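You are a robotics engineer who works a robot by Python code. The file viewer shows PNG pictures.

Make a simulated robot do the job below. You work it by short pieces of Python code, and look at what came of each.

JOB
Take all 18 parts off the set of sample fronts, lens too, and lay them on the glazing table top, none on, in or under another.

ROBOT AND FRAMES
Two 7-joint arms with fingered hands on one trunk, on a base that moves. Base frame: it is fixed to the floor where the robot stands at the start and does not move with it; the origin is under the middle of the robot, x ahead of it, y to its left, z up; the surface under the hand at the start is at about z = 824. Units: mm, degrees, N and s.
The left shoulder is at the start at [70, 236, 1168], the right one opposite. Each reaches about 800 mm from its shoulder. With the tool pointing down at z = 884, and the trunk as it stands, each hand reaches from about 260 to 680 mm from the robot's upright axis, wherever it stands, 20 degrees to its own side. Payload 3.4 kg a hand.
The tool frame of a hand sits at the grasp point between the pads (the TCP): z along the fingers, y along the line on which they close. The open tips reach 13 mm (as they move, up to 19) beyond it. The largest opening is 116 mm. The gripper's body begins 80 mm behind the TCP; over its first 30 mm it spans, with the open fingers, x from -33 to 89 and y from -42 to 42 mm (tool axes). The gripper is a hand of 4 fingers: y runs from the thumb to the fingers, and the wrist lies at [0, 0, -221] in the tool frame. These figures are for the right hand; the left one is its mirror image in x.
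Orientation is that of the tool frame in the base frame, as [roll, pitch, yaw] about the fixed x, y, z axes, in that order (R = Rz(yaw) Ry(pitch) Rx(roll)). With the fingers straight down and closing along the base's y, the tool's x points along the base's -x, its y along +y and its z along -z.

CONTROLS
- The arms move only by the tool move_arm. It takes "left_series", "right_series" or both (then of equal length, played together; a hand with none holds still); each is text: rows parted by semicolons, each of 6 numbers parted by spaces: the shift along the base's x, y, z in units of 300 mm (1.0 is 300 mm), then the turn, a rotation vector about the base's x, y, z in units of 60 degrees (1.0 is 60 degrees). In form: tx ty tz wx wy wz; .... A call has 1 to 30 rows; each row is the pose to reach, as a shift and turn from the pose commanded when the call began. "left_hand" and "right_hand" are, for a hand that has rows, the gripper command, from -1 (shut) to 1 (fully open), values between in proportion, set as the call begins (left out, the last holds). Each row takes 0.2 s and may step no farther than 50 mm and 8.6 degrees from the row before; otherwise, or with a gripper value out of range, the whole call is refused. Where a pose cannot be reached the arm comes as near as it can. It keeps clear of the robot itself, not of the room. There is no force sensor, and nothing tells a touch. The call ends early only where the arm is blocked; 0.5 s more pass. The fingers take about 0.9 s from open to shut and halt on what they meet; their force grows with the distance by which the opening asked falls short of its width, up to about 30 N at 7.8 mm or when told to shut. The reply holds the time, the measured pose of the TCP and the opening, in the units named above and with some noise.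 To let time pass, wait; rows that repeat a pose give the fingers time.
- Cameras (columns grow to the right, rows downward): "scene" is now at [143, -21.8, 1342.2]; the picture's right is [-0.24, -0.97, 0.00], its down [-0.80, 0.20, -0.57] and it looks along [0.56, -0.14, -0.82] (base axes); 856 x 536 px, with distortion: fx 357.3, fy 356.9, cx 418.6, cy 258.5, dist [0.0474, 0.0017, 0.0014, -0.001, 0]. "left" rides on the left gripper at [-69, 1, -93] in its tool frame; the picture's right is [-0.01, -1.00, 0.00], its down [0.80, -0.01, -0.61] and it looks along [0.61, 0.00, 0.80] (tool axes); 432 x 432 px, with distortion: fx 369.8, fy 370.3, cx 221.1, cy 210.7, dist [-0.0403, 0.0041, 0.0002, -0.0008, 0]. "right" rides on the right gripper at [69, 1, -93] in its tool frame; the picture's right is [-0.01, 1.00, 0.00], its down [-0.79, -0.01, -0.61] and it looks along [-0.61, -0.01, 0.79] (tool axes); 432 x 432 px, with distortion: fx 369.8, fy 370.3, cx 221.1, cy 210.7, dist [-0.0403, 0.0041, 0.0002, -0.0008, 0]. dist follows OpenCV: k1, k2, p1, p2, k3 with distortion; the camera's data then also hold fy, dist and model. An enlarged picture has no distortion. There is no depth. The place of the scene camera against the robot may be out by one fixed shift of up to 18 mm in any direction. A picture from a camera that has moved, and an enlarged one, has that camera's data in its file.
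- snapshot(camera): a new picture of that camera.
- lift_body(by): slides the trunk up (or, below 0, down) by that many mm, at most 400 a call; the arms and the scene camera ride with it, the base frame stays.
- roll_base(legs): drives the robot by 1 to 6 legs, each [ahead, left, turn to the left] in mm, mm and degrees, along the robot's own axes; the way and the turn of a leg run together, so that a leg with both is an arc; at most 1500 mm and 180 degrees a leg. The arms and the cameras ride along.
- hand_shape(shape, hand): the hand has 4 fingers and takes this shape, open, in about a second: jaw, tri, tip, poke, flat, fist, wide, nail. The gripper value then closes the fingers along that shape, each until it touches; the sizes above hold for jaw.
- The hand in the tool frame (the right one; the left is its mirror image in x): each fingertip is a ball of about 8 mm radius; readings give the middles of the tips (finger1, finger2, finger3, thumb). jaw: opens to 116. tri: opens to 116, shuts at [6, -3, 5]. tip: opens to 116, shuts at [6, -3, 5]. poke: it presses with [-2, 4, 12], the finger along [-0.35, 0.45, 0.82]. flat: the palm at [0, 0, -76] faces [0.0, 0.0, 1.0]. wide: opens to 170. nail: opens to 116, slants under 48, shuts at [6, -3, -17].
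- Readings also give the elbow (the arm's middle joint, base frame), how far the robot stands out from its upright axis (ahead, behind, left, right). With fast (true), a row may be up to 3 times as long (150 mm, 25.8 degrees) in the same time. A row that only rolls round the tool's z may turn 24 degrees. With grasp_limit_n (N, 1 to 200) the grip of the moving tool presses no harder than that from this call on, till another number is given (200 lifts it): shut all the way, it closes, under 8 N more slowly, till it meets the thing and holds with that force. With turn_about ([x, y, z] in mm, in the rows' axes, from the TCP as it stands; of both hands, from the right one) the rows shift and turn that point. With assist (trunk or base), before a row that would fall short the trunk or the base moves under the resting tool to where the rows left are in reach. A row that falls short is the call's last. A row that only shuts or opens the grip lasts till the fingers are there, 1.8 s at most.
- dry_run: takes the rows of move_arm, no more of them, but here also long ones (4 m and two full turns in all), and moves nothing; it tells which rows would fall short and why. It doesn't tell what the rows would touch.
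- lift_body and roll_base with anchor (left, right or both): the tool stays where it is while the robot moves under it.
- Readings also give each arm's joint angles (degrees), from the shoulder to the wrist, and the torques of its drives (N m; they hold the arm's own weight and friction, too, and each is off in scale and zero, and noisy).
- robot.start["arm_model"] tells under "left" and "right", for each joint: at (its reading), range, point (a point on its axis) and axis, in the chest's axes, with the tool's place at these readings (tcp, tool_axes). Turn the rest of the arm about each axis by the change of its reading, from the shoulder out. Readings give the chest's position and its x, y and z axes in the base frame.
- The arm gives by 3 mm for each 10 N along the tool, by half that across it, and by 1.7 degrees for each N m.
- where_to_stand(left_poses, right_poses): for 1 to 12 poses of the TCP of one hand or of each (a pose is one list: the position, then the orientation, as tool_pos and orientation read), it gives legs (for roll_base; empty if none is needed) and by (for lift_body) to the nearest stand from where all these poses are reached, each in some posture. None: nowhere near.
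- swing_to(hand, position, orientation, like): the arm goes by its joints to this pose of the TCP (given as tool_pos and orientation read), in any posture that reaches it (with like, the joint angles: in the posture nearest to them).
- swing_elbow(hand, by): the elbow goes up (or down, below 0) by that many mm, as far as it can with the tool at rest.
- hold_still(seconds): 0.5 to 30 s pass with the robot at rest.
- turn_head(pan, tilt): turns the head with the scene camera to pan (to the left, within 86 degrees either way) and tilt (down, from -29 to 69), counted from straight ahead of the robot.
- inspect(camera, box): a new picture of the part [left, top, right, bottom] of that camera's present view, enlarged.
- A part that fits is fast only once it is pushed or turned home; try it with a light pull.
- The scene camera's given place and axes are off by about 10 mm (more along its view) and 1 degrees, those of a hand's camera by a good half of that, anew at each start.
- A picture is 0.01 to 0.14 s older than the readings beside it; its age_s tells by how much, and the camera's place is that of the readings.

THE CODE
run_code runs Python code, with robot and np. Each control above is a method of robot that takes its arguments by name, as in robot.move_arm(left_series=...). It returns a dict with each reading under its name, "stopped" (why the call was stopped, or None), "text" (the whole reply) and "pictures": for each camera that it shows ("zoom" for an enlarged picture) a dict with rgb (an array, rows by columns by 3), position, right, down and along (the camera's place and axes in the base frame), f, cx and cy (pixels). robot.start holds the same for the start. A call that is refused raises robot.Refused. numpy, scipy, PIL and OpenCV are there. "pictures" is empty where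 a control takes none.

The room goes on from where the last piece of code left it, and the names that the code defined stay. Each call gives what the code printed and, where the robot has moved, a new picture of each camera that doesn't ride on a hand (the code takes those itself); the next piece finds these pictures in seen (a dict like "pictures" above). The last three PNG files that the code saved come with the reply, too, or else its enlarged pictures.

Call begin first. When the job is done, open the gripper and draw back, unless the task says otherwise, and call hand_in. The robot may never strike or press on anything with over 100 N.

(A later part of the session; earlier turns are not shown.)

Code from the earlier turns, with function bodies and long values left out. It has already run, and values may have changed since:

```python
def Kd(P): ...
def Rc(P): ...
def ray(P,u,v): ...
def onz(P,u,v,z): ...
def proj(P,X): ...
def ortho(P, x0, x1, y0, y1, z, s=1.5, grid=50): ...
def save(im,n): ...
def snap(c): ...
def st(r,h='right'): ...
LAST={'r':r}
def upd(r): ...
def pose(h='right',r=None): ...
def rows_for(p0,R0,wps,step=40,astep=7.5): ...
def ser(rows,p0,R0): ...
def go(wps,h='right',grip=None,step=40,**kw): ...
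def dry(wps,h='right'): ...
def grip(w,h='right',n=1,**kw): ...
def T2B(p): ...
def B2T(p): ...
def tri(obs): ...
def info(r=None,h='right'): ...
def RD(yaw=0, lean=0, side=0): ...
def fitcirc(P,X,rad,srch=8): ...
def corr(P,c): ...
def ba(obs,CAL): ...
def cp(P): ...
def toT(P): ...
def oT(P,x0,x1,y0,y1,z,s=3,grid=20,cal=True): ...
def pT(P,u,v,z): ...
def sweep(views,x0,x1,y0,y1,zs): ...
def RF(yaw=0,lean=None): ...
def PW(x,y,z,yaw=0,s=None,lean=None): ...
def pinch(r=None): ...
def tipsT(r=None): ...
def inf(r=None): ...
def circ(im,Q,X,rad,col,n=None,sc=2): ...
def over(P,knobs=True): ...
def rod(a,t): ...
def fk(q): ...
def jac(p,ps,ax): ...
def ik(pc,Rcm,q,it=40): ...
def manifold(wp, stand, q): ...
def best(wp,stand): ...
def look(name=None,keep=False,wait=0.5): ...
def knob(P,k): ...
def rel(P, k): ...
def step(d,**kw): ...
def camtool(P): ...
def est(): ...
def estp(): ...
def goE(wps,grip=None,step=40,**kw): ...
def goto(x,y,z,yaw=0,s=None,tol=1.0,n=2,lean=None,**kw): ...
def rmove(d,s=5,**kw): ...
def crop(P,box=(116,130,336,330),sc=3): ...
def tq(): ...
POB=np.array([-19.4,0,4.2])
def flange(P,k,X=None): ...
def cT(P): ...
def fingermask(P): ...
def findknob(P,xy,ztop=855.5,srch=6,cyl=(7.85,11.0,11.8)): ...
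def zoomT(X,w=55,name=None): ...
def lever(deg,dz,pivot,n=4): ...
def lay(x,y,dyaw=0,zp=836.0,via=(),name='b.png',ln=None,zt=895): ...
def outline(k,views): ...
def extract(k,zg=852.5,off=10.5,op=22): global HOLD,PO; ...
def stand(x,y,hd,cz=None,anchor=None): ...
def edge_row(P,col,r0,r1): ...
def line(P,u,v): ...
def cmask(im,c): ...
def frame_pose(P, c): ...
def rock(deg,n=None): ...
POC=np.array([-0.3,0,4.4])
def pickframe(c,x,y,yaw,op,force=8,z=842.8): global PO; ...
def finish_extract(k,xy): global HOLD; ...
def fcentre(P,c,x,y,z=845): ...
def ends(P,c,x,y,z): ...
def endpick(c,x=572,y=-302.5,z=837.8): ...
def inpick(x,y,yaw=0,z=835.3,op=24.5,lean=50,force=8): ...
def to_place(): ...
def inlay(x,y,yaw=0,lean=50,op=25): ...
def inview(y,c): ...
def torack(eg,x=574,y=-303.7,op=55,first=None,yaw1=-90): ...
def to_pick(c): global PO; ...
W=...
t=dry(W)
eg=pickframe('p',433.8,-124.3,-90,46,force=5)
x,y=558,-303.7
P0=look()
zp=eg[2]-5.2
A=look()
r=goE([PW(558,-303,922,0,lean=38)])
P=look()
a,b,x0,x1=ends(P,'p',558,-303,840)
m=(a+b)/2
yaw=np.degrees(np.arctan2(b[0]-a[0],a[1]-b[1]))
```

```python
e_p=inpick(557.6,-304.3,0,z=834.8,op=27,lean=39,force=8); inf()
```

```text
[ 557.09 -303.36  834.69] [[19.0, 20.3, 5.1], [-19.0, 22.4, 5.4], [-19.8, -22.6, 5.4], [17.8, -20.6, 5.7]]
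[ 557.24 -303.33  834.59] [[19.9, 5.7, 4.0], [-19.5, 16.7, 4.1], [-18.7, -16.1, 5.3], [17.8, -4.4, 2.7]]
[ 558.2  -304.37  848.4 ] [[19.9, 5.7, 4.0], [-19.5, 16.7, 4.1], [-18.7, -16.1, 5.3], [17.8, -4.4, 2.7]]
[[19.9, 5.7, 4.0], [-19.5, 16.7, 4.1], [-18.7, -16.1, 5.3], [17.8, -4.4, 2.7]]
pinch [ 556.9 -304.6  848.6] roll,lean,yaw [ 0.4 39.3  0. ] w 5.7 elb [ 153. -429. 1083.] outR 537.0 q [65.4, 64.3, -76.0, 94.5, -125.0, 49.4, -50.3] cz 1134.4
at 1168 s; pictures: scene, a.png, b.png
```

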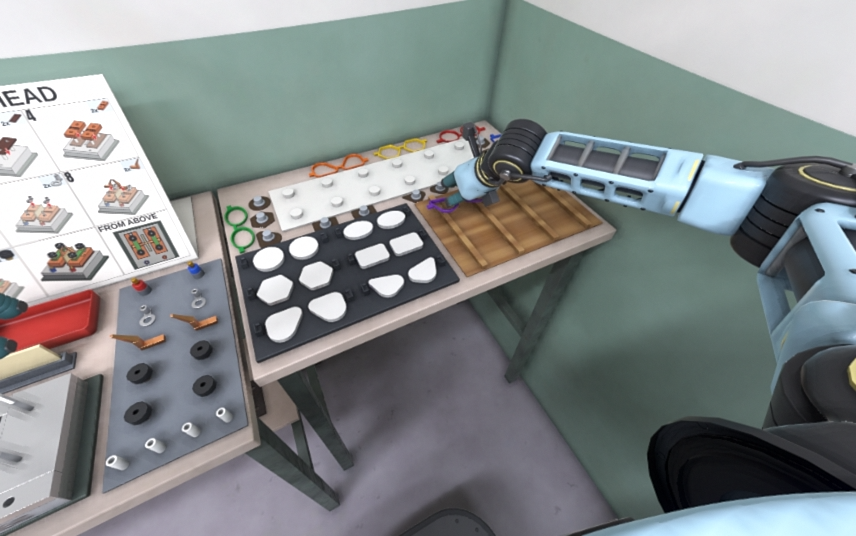

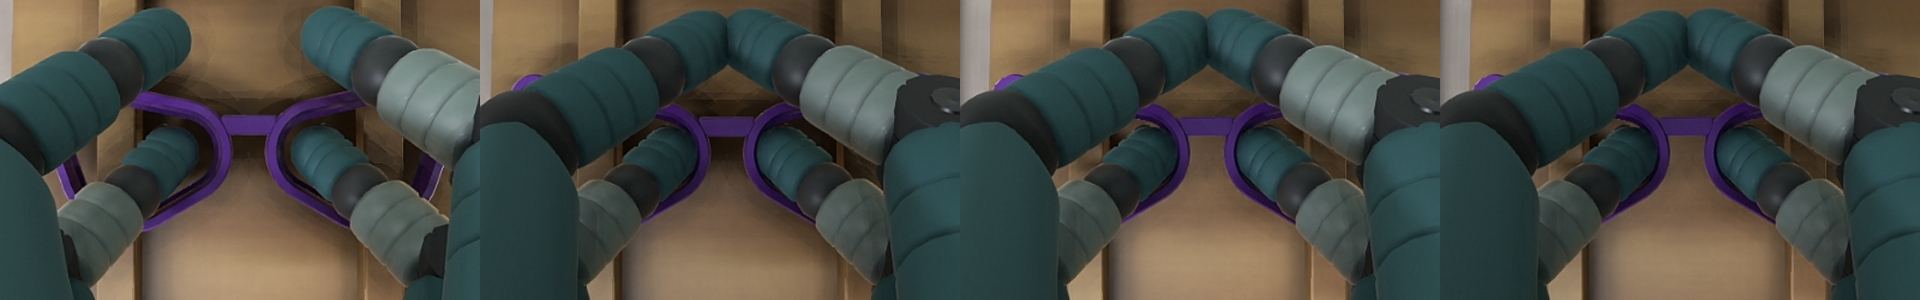

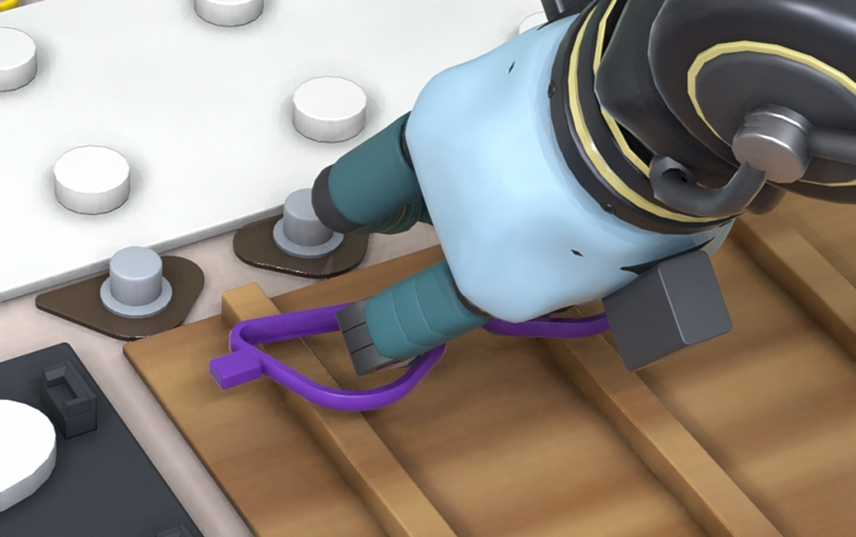

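```python
rmove([0,0,920-estp()[2]],s=10)
r=goE([PW(530,-215,928,-10,lean=42)],step=22); inf()
stand(30,20,12); stand(92,0,17); inf()
t=dry([PW(770,40,900,0,lean=46),PW(800,40,880,0,lean=46),PW(817,40,831,0,lean=46)]); print(t)
assert t.startswith('every row')
r=goE([PW(770,40,905,0,lean=44)],step=22); goto(800,40,880,0,lean=46,s=15,n=1); inf()
P=look('a.png'); print(LAST['r']['right_fingertips']); save(oT(P,750,870,-60,140,825,5,10),'b.png')
```

```text
pinch [ 530.4 -214.3  928.3] roll,lean,yaw [ -0.3  42.1 -10.2] w 5.7 elb [ 183. -413. 1093.] outR 521.0 q [75.1, 57.5, -76.4, 111.0, -135.3, 75.0, -23.6] cz 1131.6
stand [  32.22   19.46 1132.2 ] 11.915243982598533
stand [  89.91   -0.44 1131.3 ] 16.91977034357294
pinch [718.4 -75.2 929.3] roll,lean,yaw [-0.3 42.1  6.8] w 5.7 elb [ 448. -364. 1093.] outR 521.0 q [75.0, 57.6, -76.4, 111.0, -135.3, 75.0, -23.5] cz 1131.3
every row is in reach
right fingertips at the last pose, as now bent (base frame): [[832.0, 145.0, 858.0], [807.0, 131.0, 831.0], [804.0, 163.0, 830.0], [829.0, 155.0, 858.0]]
pinch [799.3  40.  879.1] roll,lean,yaw [ 0.1 46.3 -0.2] w 5.7 elb [ 492. -223. 1065.] outR 399.0 q [74.6, 25.8, -81.1, 74.1, -147.8, 70.5, -16.7] cz 1130.9
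[[19.9, 5.7, 4.0], [-19.0, 15.9, 4.6], [-18.7, -16.1, 5.3], [17.8, -4.4, 2.7]]
at 1179 s; pictures: scene, a.png, b.png
```

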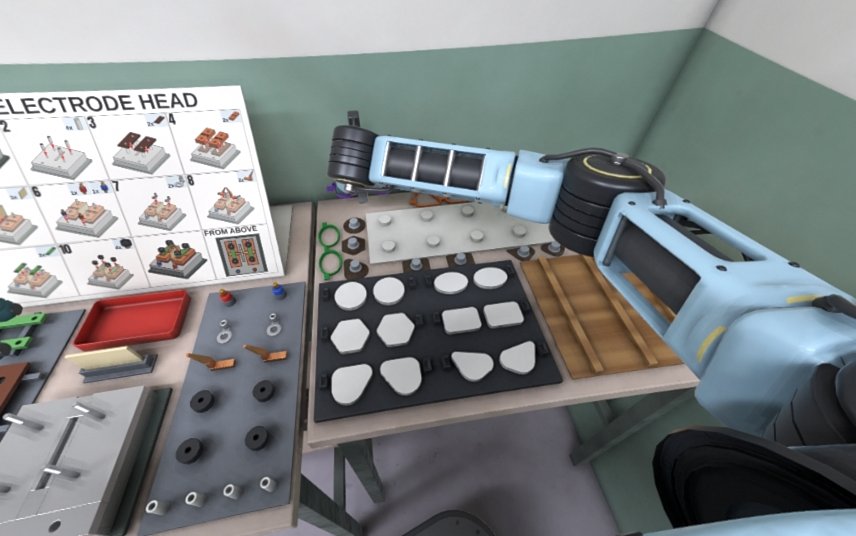

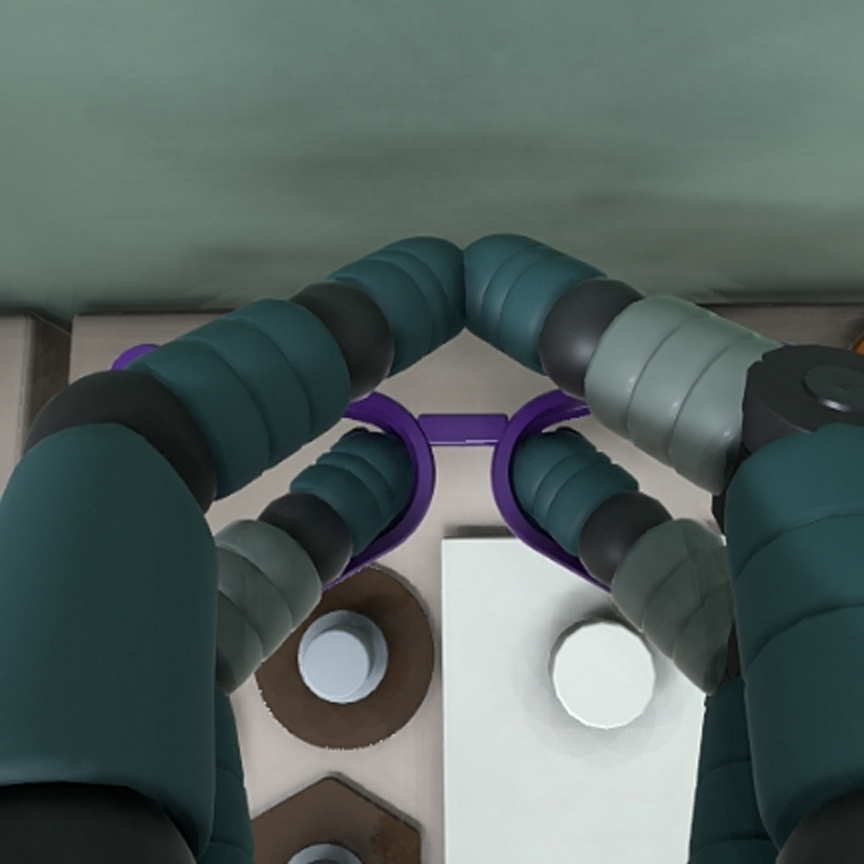

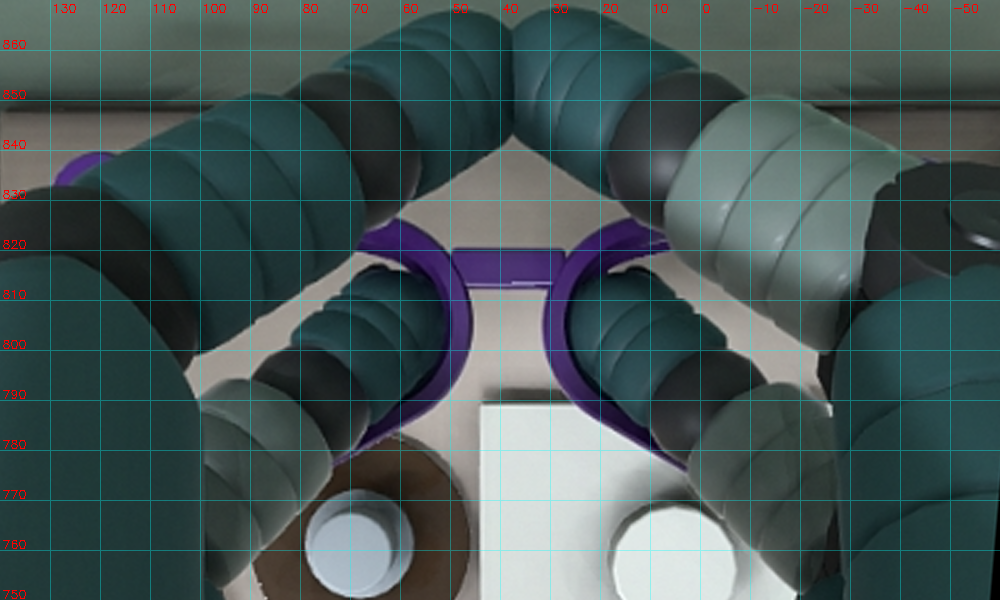

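```python
C=inlay(816.2,42,yaw=0,lean=46,op=28); inf()
```

```text
[816.    42.73 838.6 ]
[815.79  41.31 833.03]
[815.79  41.31 832.95] [[19.2, 22.1, 5.1], [-18.9, 22.8, 5.1], [-18.9, -21.2, 4.4], [18.2, -21.8, 3.2]]
pinch [814.7  41.8 845.8] roll,lean,yaw [-0.4 46.1  0.4] w 29.0 elb [ 489. -205. 1056.] outR 382.0 q [72.6, 22.2, -82.4, 65.7, -148.9, 64.8, -17.6] cz 1130.9
at 1188 s; pictures: scene, a.png
```

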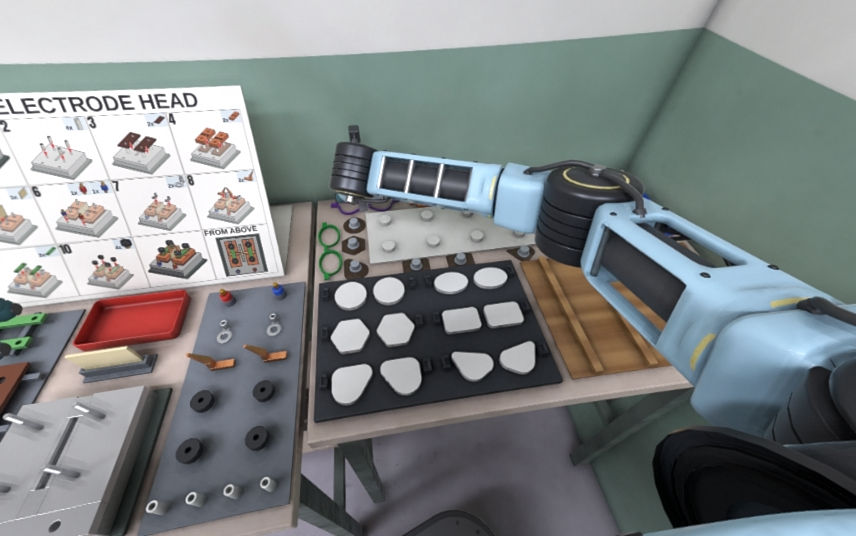

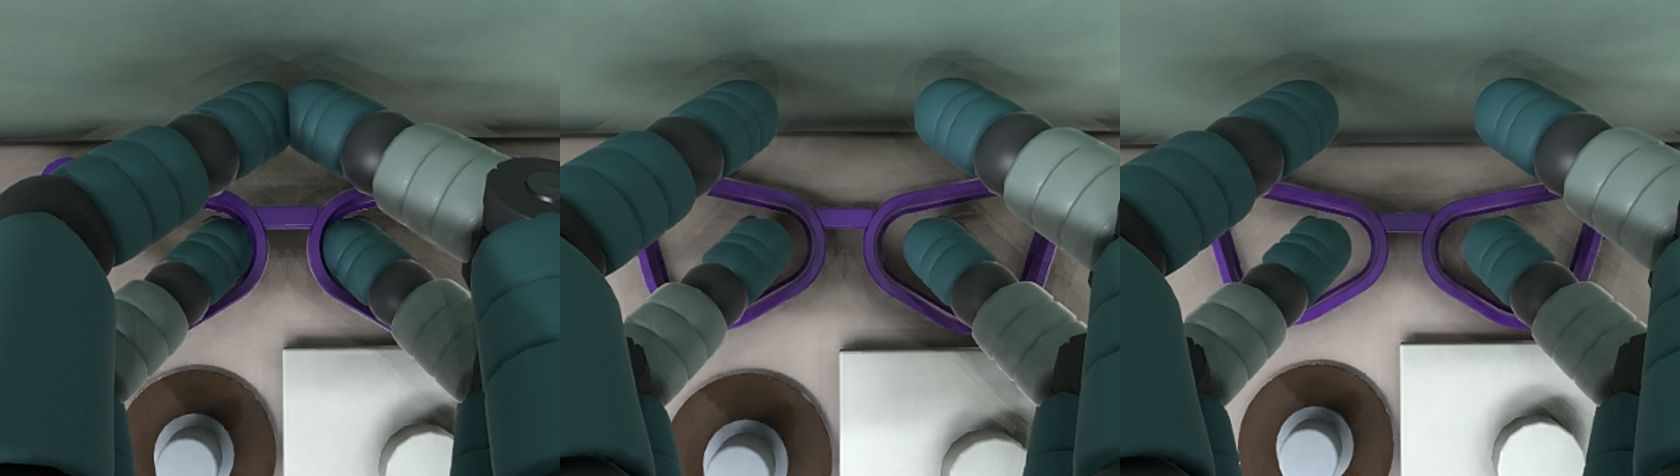

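```python
inview(42,'p')
VV=[]
for (x,y) in [(775,60),(680,60),(640,-80),(770,-120),(660,-270),(780,-290)]:
    r=goE([PW(x,y,945,0,lean=38)],grip=1,step=35); inf()
    if B2T(r['right_elbow'])[1]<-465: break
    VV.append(look())
save(np.vstack([np.hstack([v['rgb'] for v in VV[:3]]),np.hstack([v['rgb'] for v in (VV[3:6]+VV)[:3]])]),'a.png')
```

```text
(array([826.26, 111.3 ]), array([823.82, -29.1 ]), np.float64(794.2), np.float64(840.6))
pinch [775.4  60.9 943.5] roll,lean,yaw [-0.2 38.1  0.2] w 116.0 elb [ 497. -204. 1101.] outR 385.0 q [81.8, 22.1, -76.3, 72.3, -135.3, 81.5, -24.3] cz 1130.9
pinch [678.3  58.9 945.2] roll,lean,yaw [-0.2 37.7 -0.3] w 116.0 elb [ 494. -240. 1093.] outR 411.0 q [79.6, 29.1, -76.8, 98.0, -135.7, 93.9, -10.0] cz 1130.9
pinch [639.5 -78.4 945.6] roll,lean,yaw [ 0.3 37.9 -0.1] w 116.0 elb [ 439. -373. 1095.] outR 526.0 q [74.6, 60.1, -72.6, 125.9, -131.4, 90.5, -11.4] cz 1130.9
pinch [ 771.1 -120.9  945.3] roll,lean,yaw [ 0.2 37.8 -0.3] w 116.0 elb [ 451. -356. 1097.] outR 517.0 q [76.0, 55.4, -71.0, 96.2, -128.6, 76.6, -32.4] cz 1131.0
pinch [ 660.  -271.7  945.3] roll,lean,yaw [ 0.  38.   0.1] w 116.0 elb [ 302. -470. 1143.] outR 575.0 q [68.2, 96.8, -68.5, 125.3, -117.8, 63.2, -36.5] cz 1131.9
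at 1200 s; pictures: scene, b.png, a.png
```

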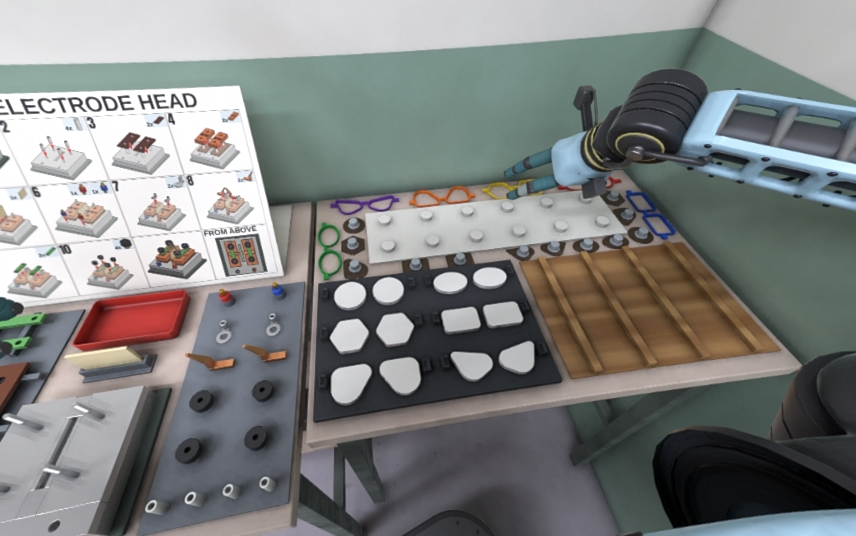

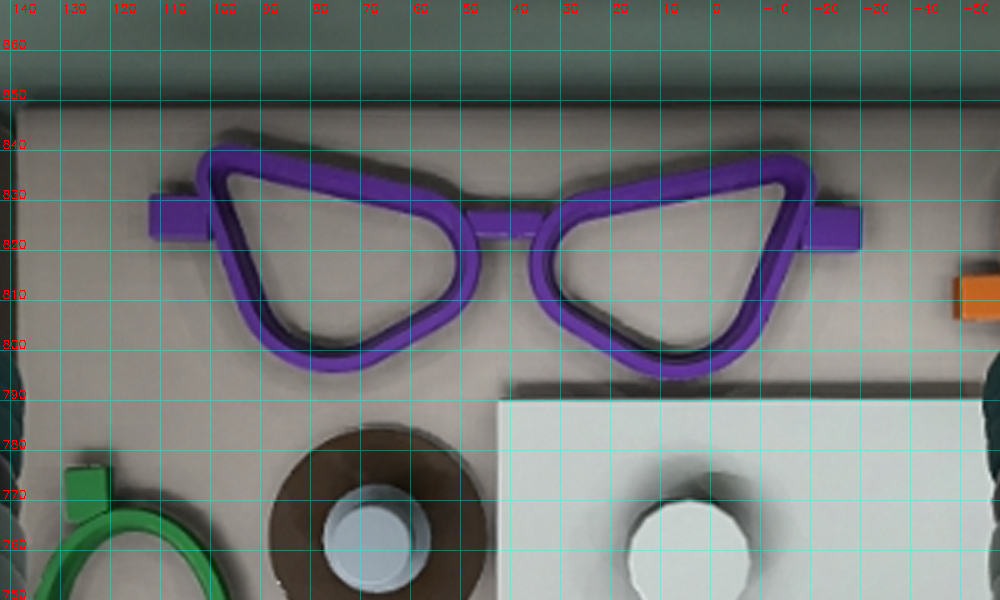

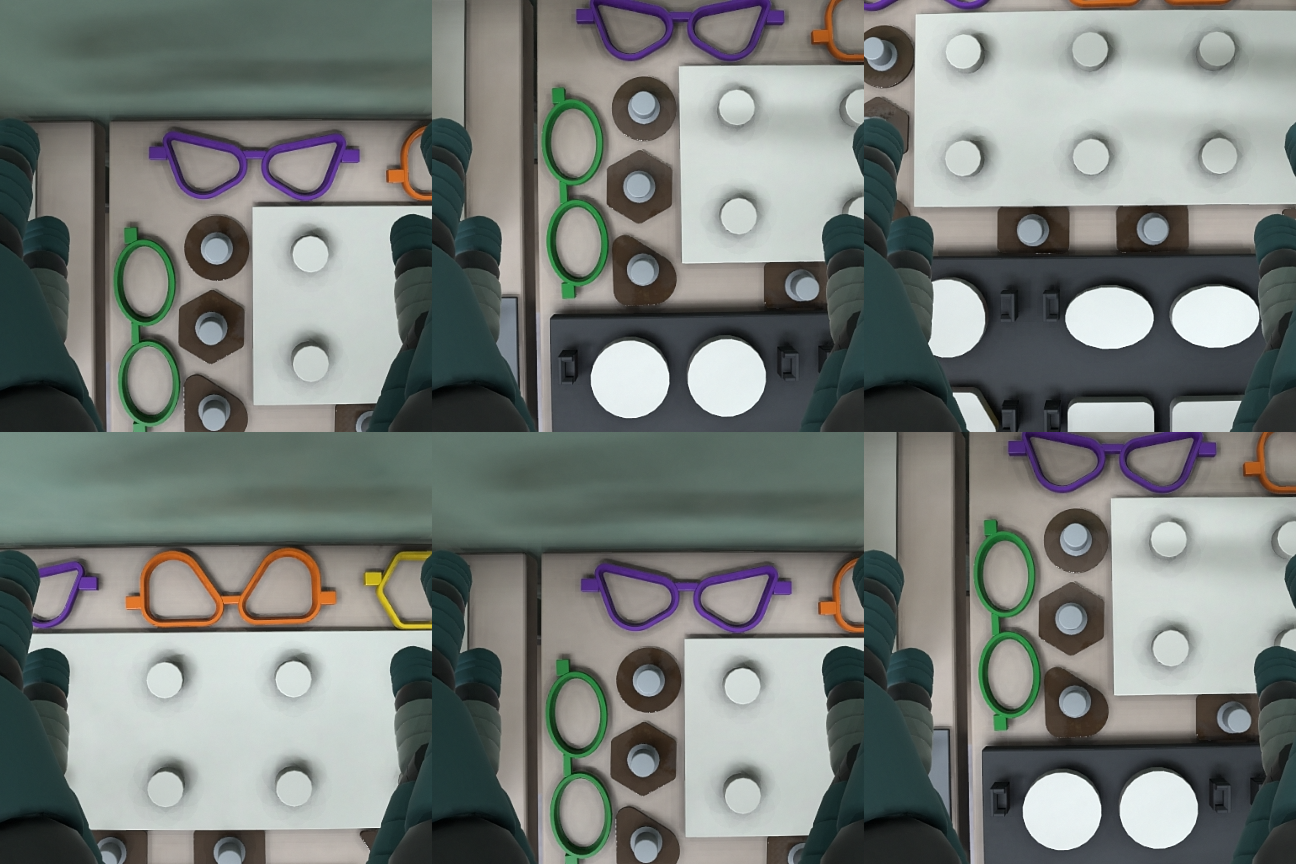

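```python
PO=POC
r=goE([PW(660,-120,960,5,lean=30),PW(560,20,975,20,lean=20)],step=35); inf()
Q1=zoomT([730,-450,828],w=75); Q2=zoomT([730,-260,828],w=85)
save(np.vstack([Q1['rgb'],Q2['rgb']]),'a.png')
Q3=zoomT([680,-490,828],w=42); Q4=zoomT([640,-335,828],w=65)
save(np.vstack([Q3['rgb'],Q4['rgb']]),'b.png')
```

```text
pinch [558.4  19.9 975.7] roll,lean,yaw [-0.1 19.9 20.2] w 116.0 elb [ 479. -300. 1104.] outR 471.0 q [80.9, 42.8, -69.6, 121.8, -107.9, 99.6, -19.5] cz 1129.1
at 1203 s; pictures: scene, a.png, b.png
```

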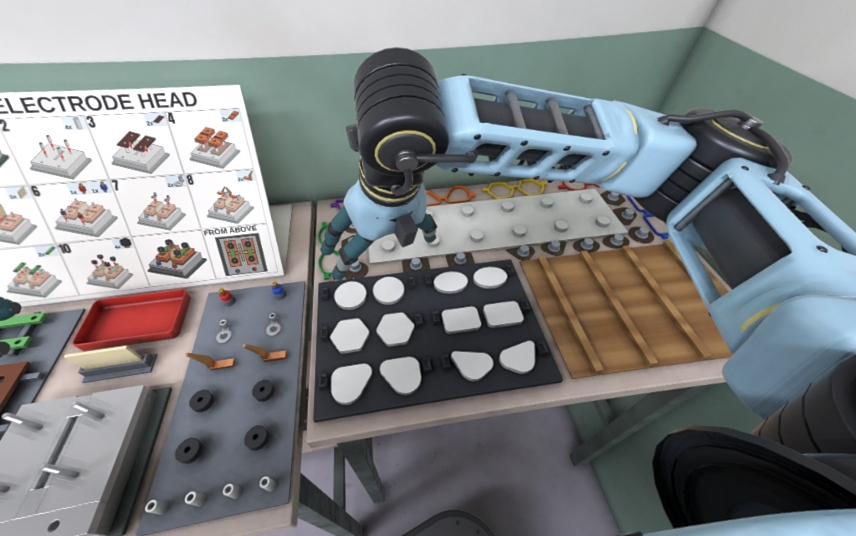

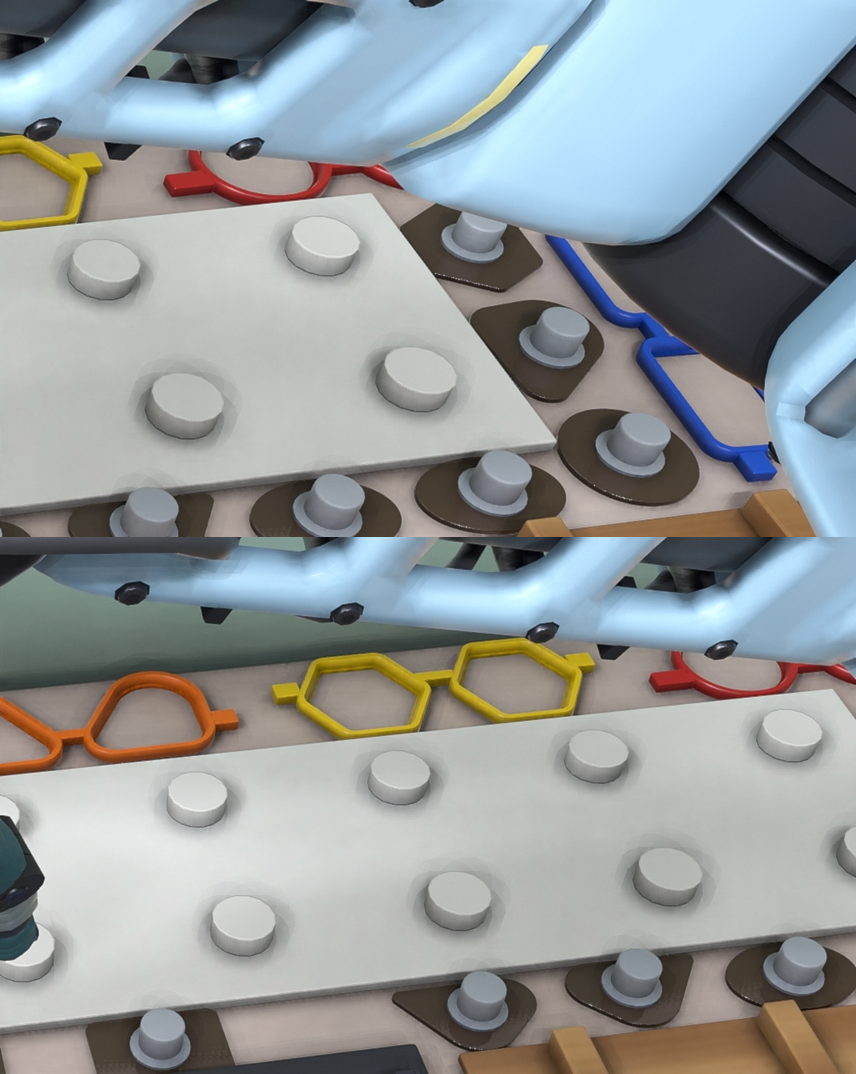

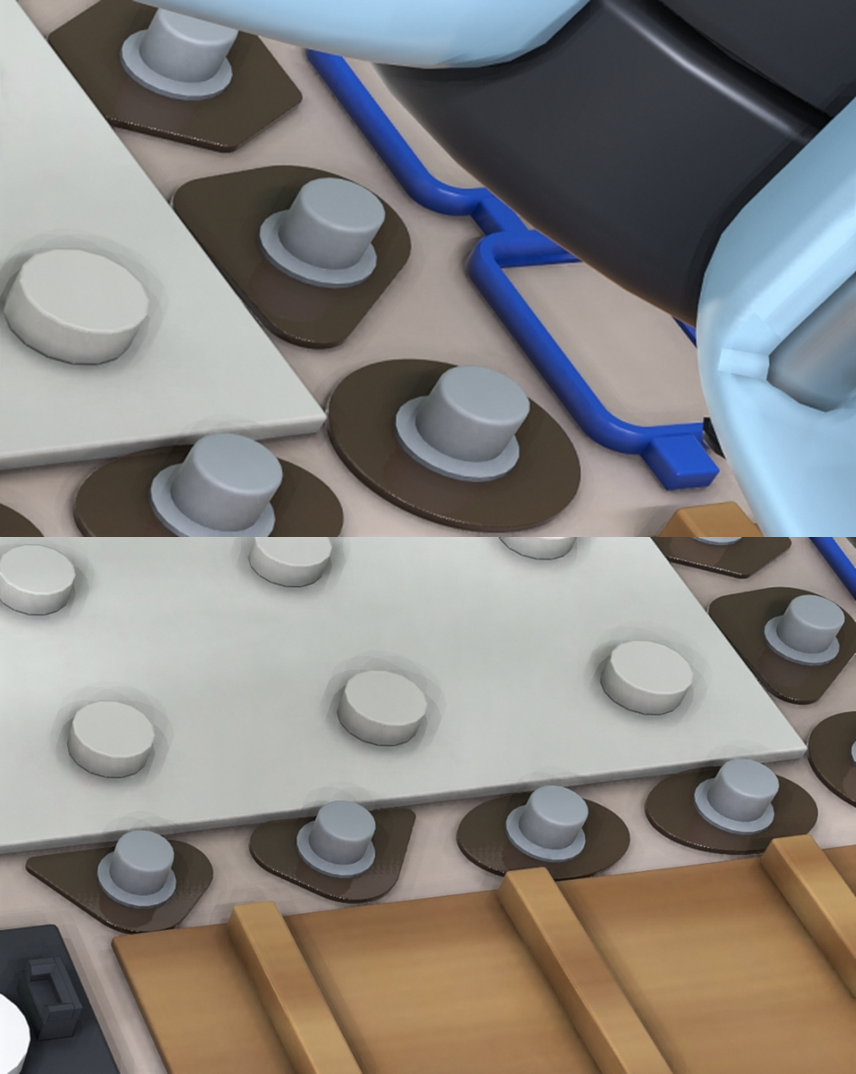

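```python
stand(30,22,12); stand(-50,40,0); inf()
r=upd(robot.hold_still(seconds=2))
Q=zoomT([700,-205,826],w=260,name='a.png')
Q1=zoomT([730,-440,828],w=70); Q2=zoomT([730,20,828],w=90)
save(np.vstack([Q1['rgb'],Q2['rgb']]),'b.png')
print(B2T(r['right_tool_pos']),B2T(r['left_tool_pos']),r['right_grip_width'],r['left_grip_width'])
```

```text
stand [  30.41   23.33 1130.5 ] 11.920647760403199
stand [ -49.34   39.68 1130.4 ] -0.18025067412014817
pinch [403.  -80.1 975.5] roll,lean,yaw [-0.  20.1  3. ] w 116.0 elb [ 237. -365. 1107.] outR 471.0 q [80.9, 42.9, -69.5, 121.9, -107.9, 99.5, -19.4] cz 1130.4
[402.28 -79.39 979.9 ] [ 345.52  297.75 1087.5 ] 116.0 115.9
at 1208 s; pictures: scene, a.png, b.png
```

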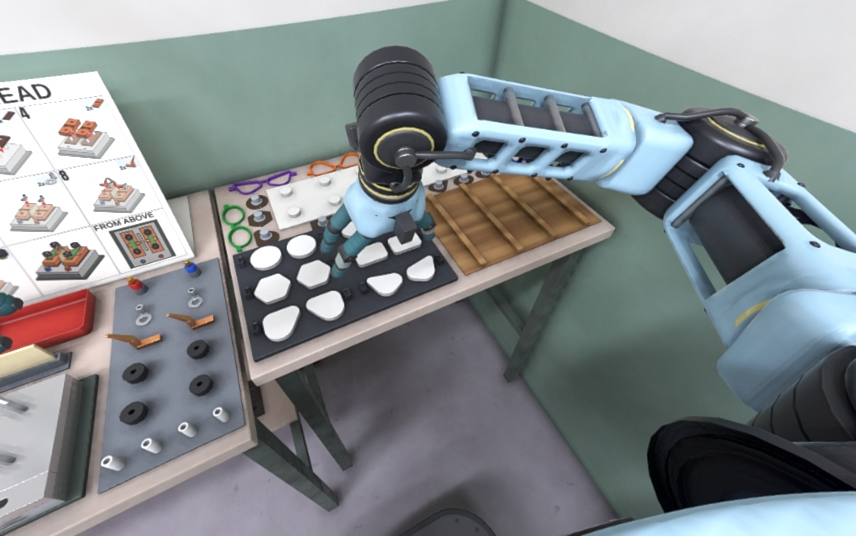

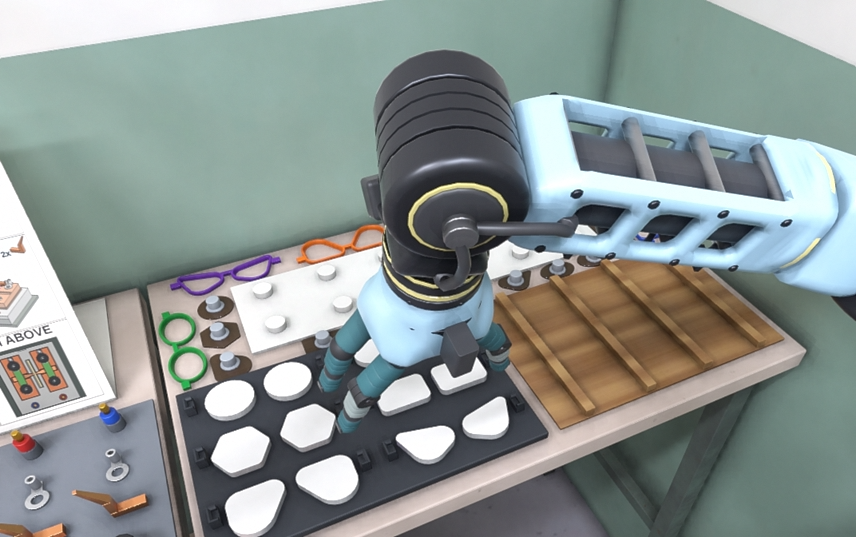

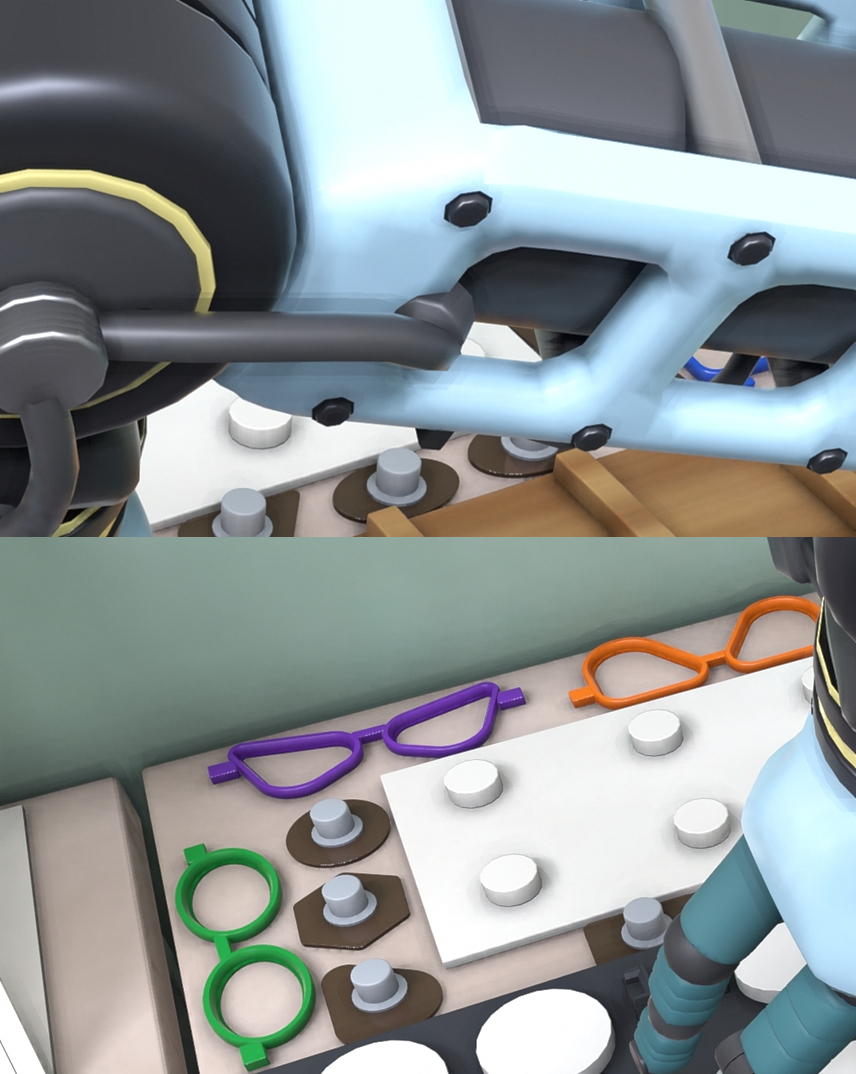

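```python
r=goE([PW(380,-170,950,0,lean=8)],step=30); inf()
if B2T(r['right_elbow'])[1]>-430:
    r=goE([PW(370,-250,940,0,lean=0)],step=30); inf()
upd(robot.hold_still(seconds=1))
Q=zoomT([700,-150,826],w=190,name='a.png')
Q1=zoomT([730,-440,828],w=66,name='b.png')
```

```text
pinch [ 379.6 -169.9  949.6] roll,lean,yaw [-0.   8.3  0.1] w 116.0 elb [ 182. -415. 1100.] outR 525.0 q [76.2, 58.4, -66.5, 121.9, -97.4, 99.7, -29.7] cz 1131.1
pinch [ 368.3 -250.6  939.4] roll,lean,yaw [-0.1  0.1 -0.1] w 116.0 elb [ 139. -443. 1109.] outR 552.0 q [73.8, 68.6, -64.9, 115.9, -91.1, 101.4, -44.3] cz 1130.7
at 1212 s; pictures: scene, a.png, b.png
```

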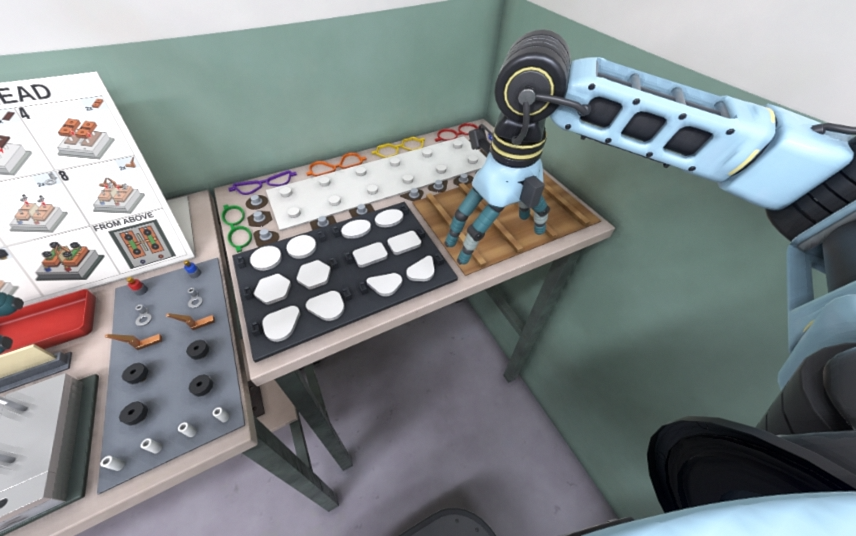

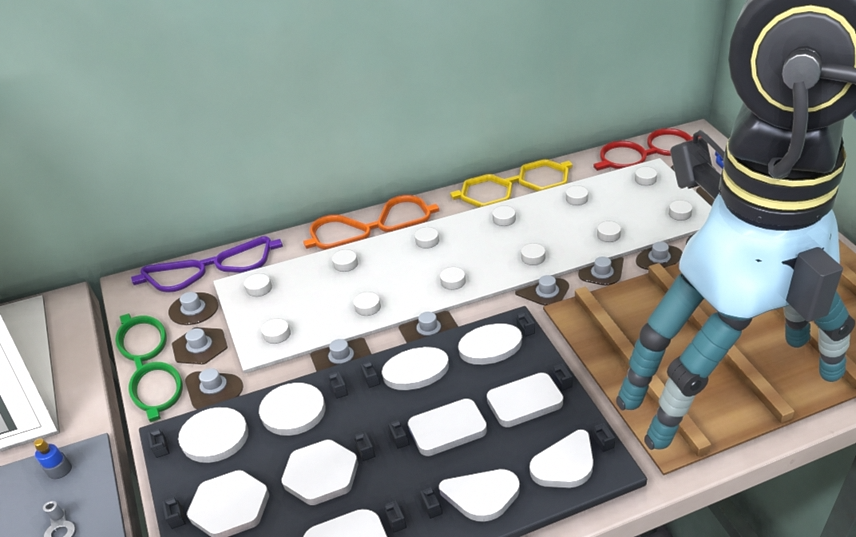

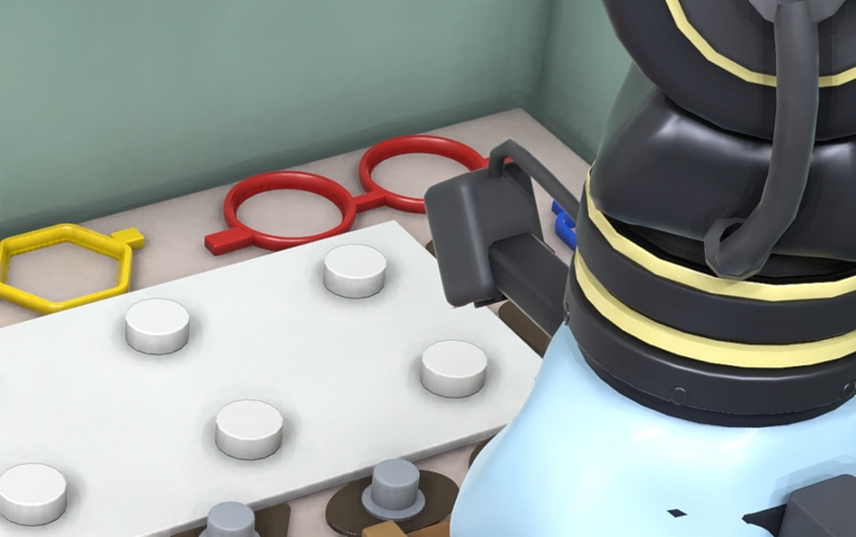

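Request:
hand_in()

```text
Handed in.
```

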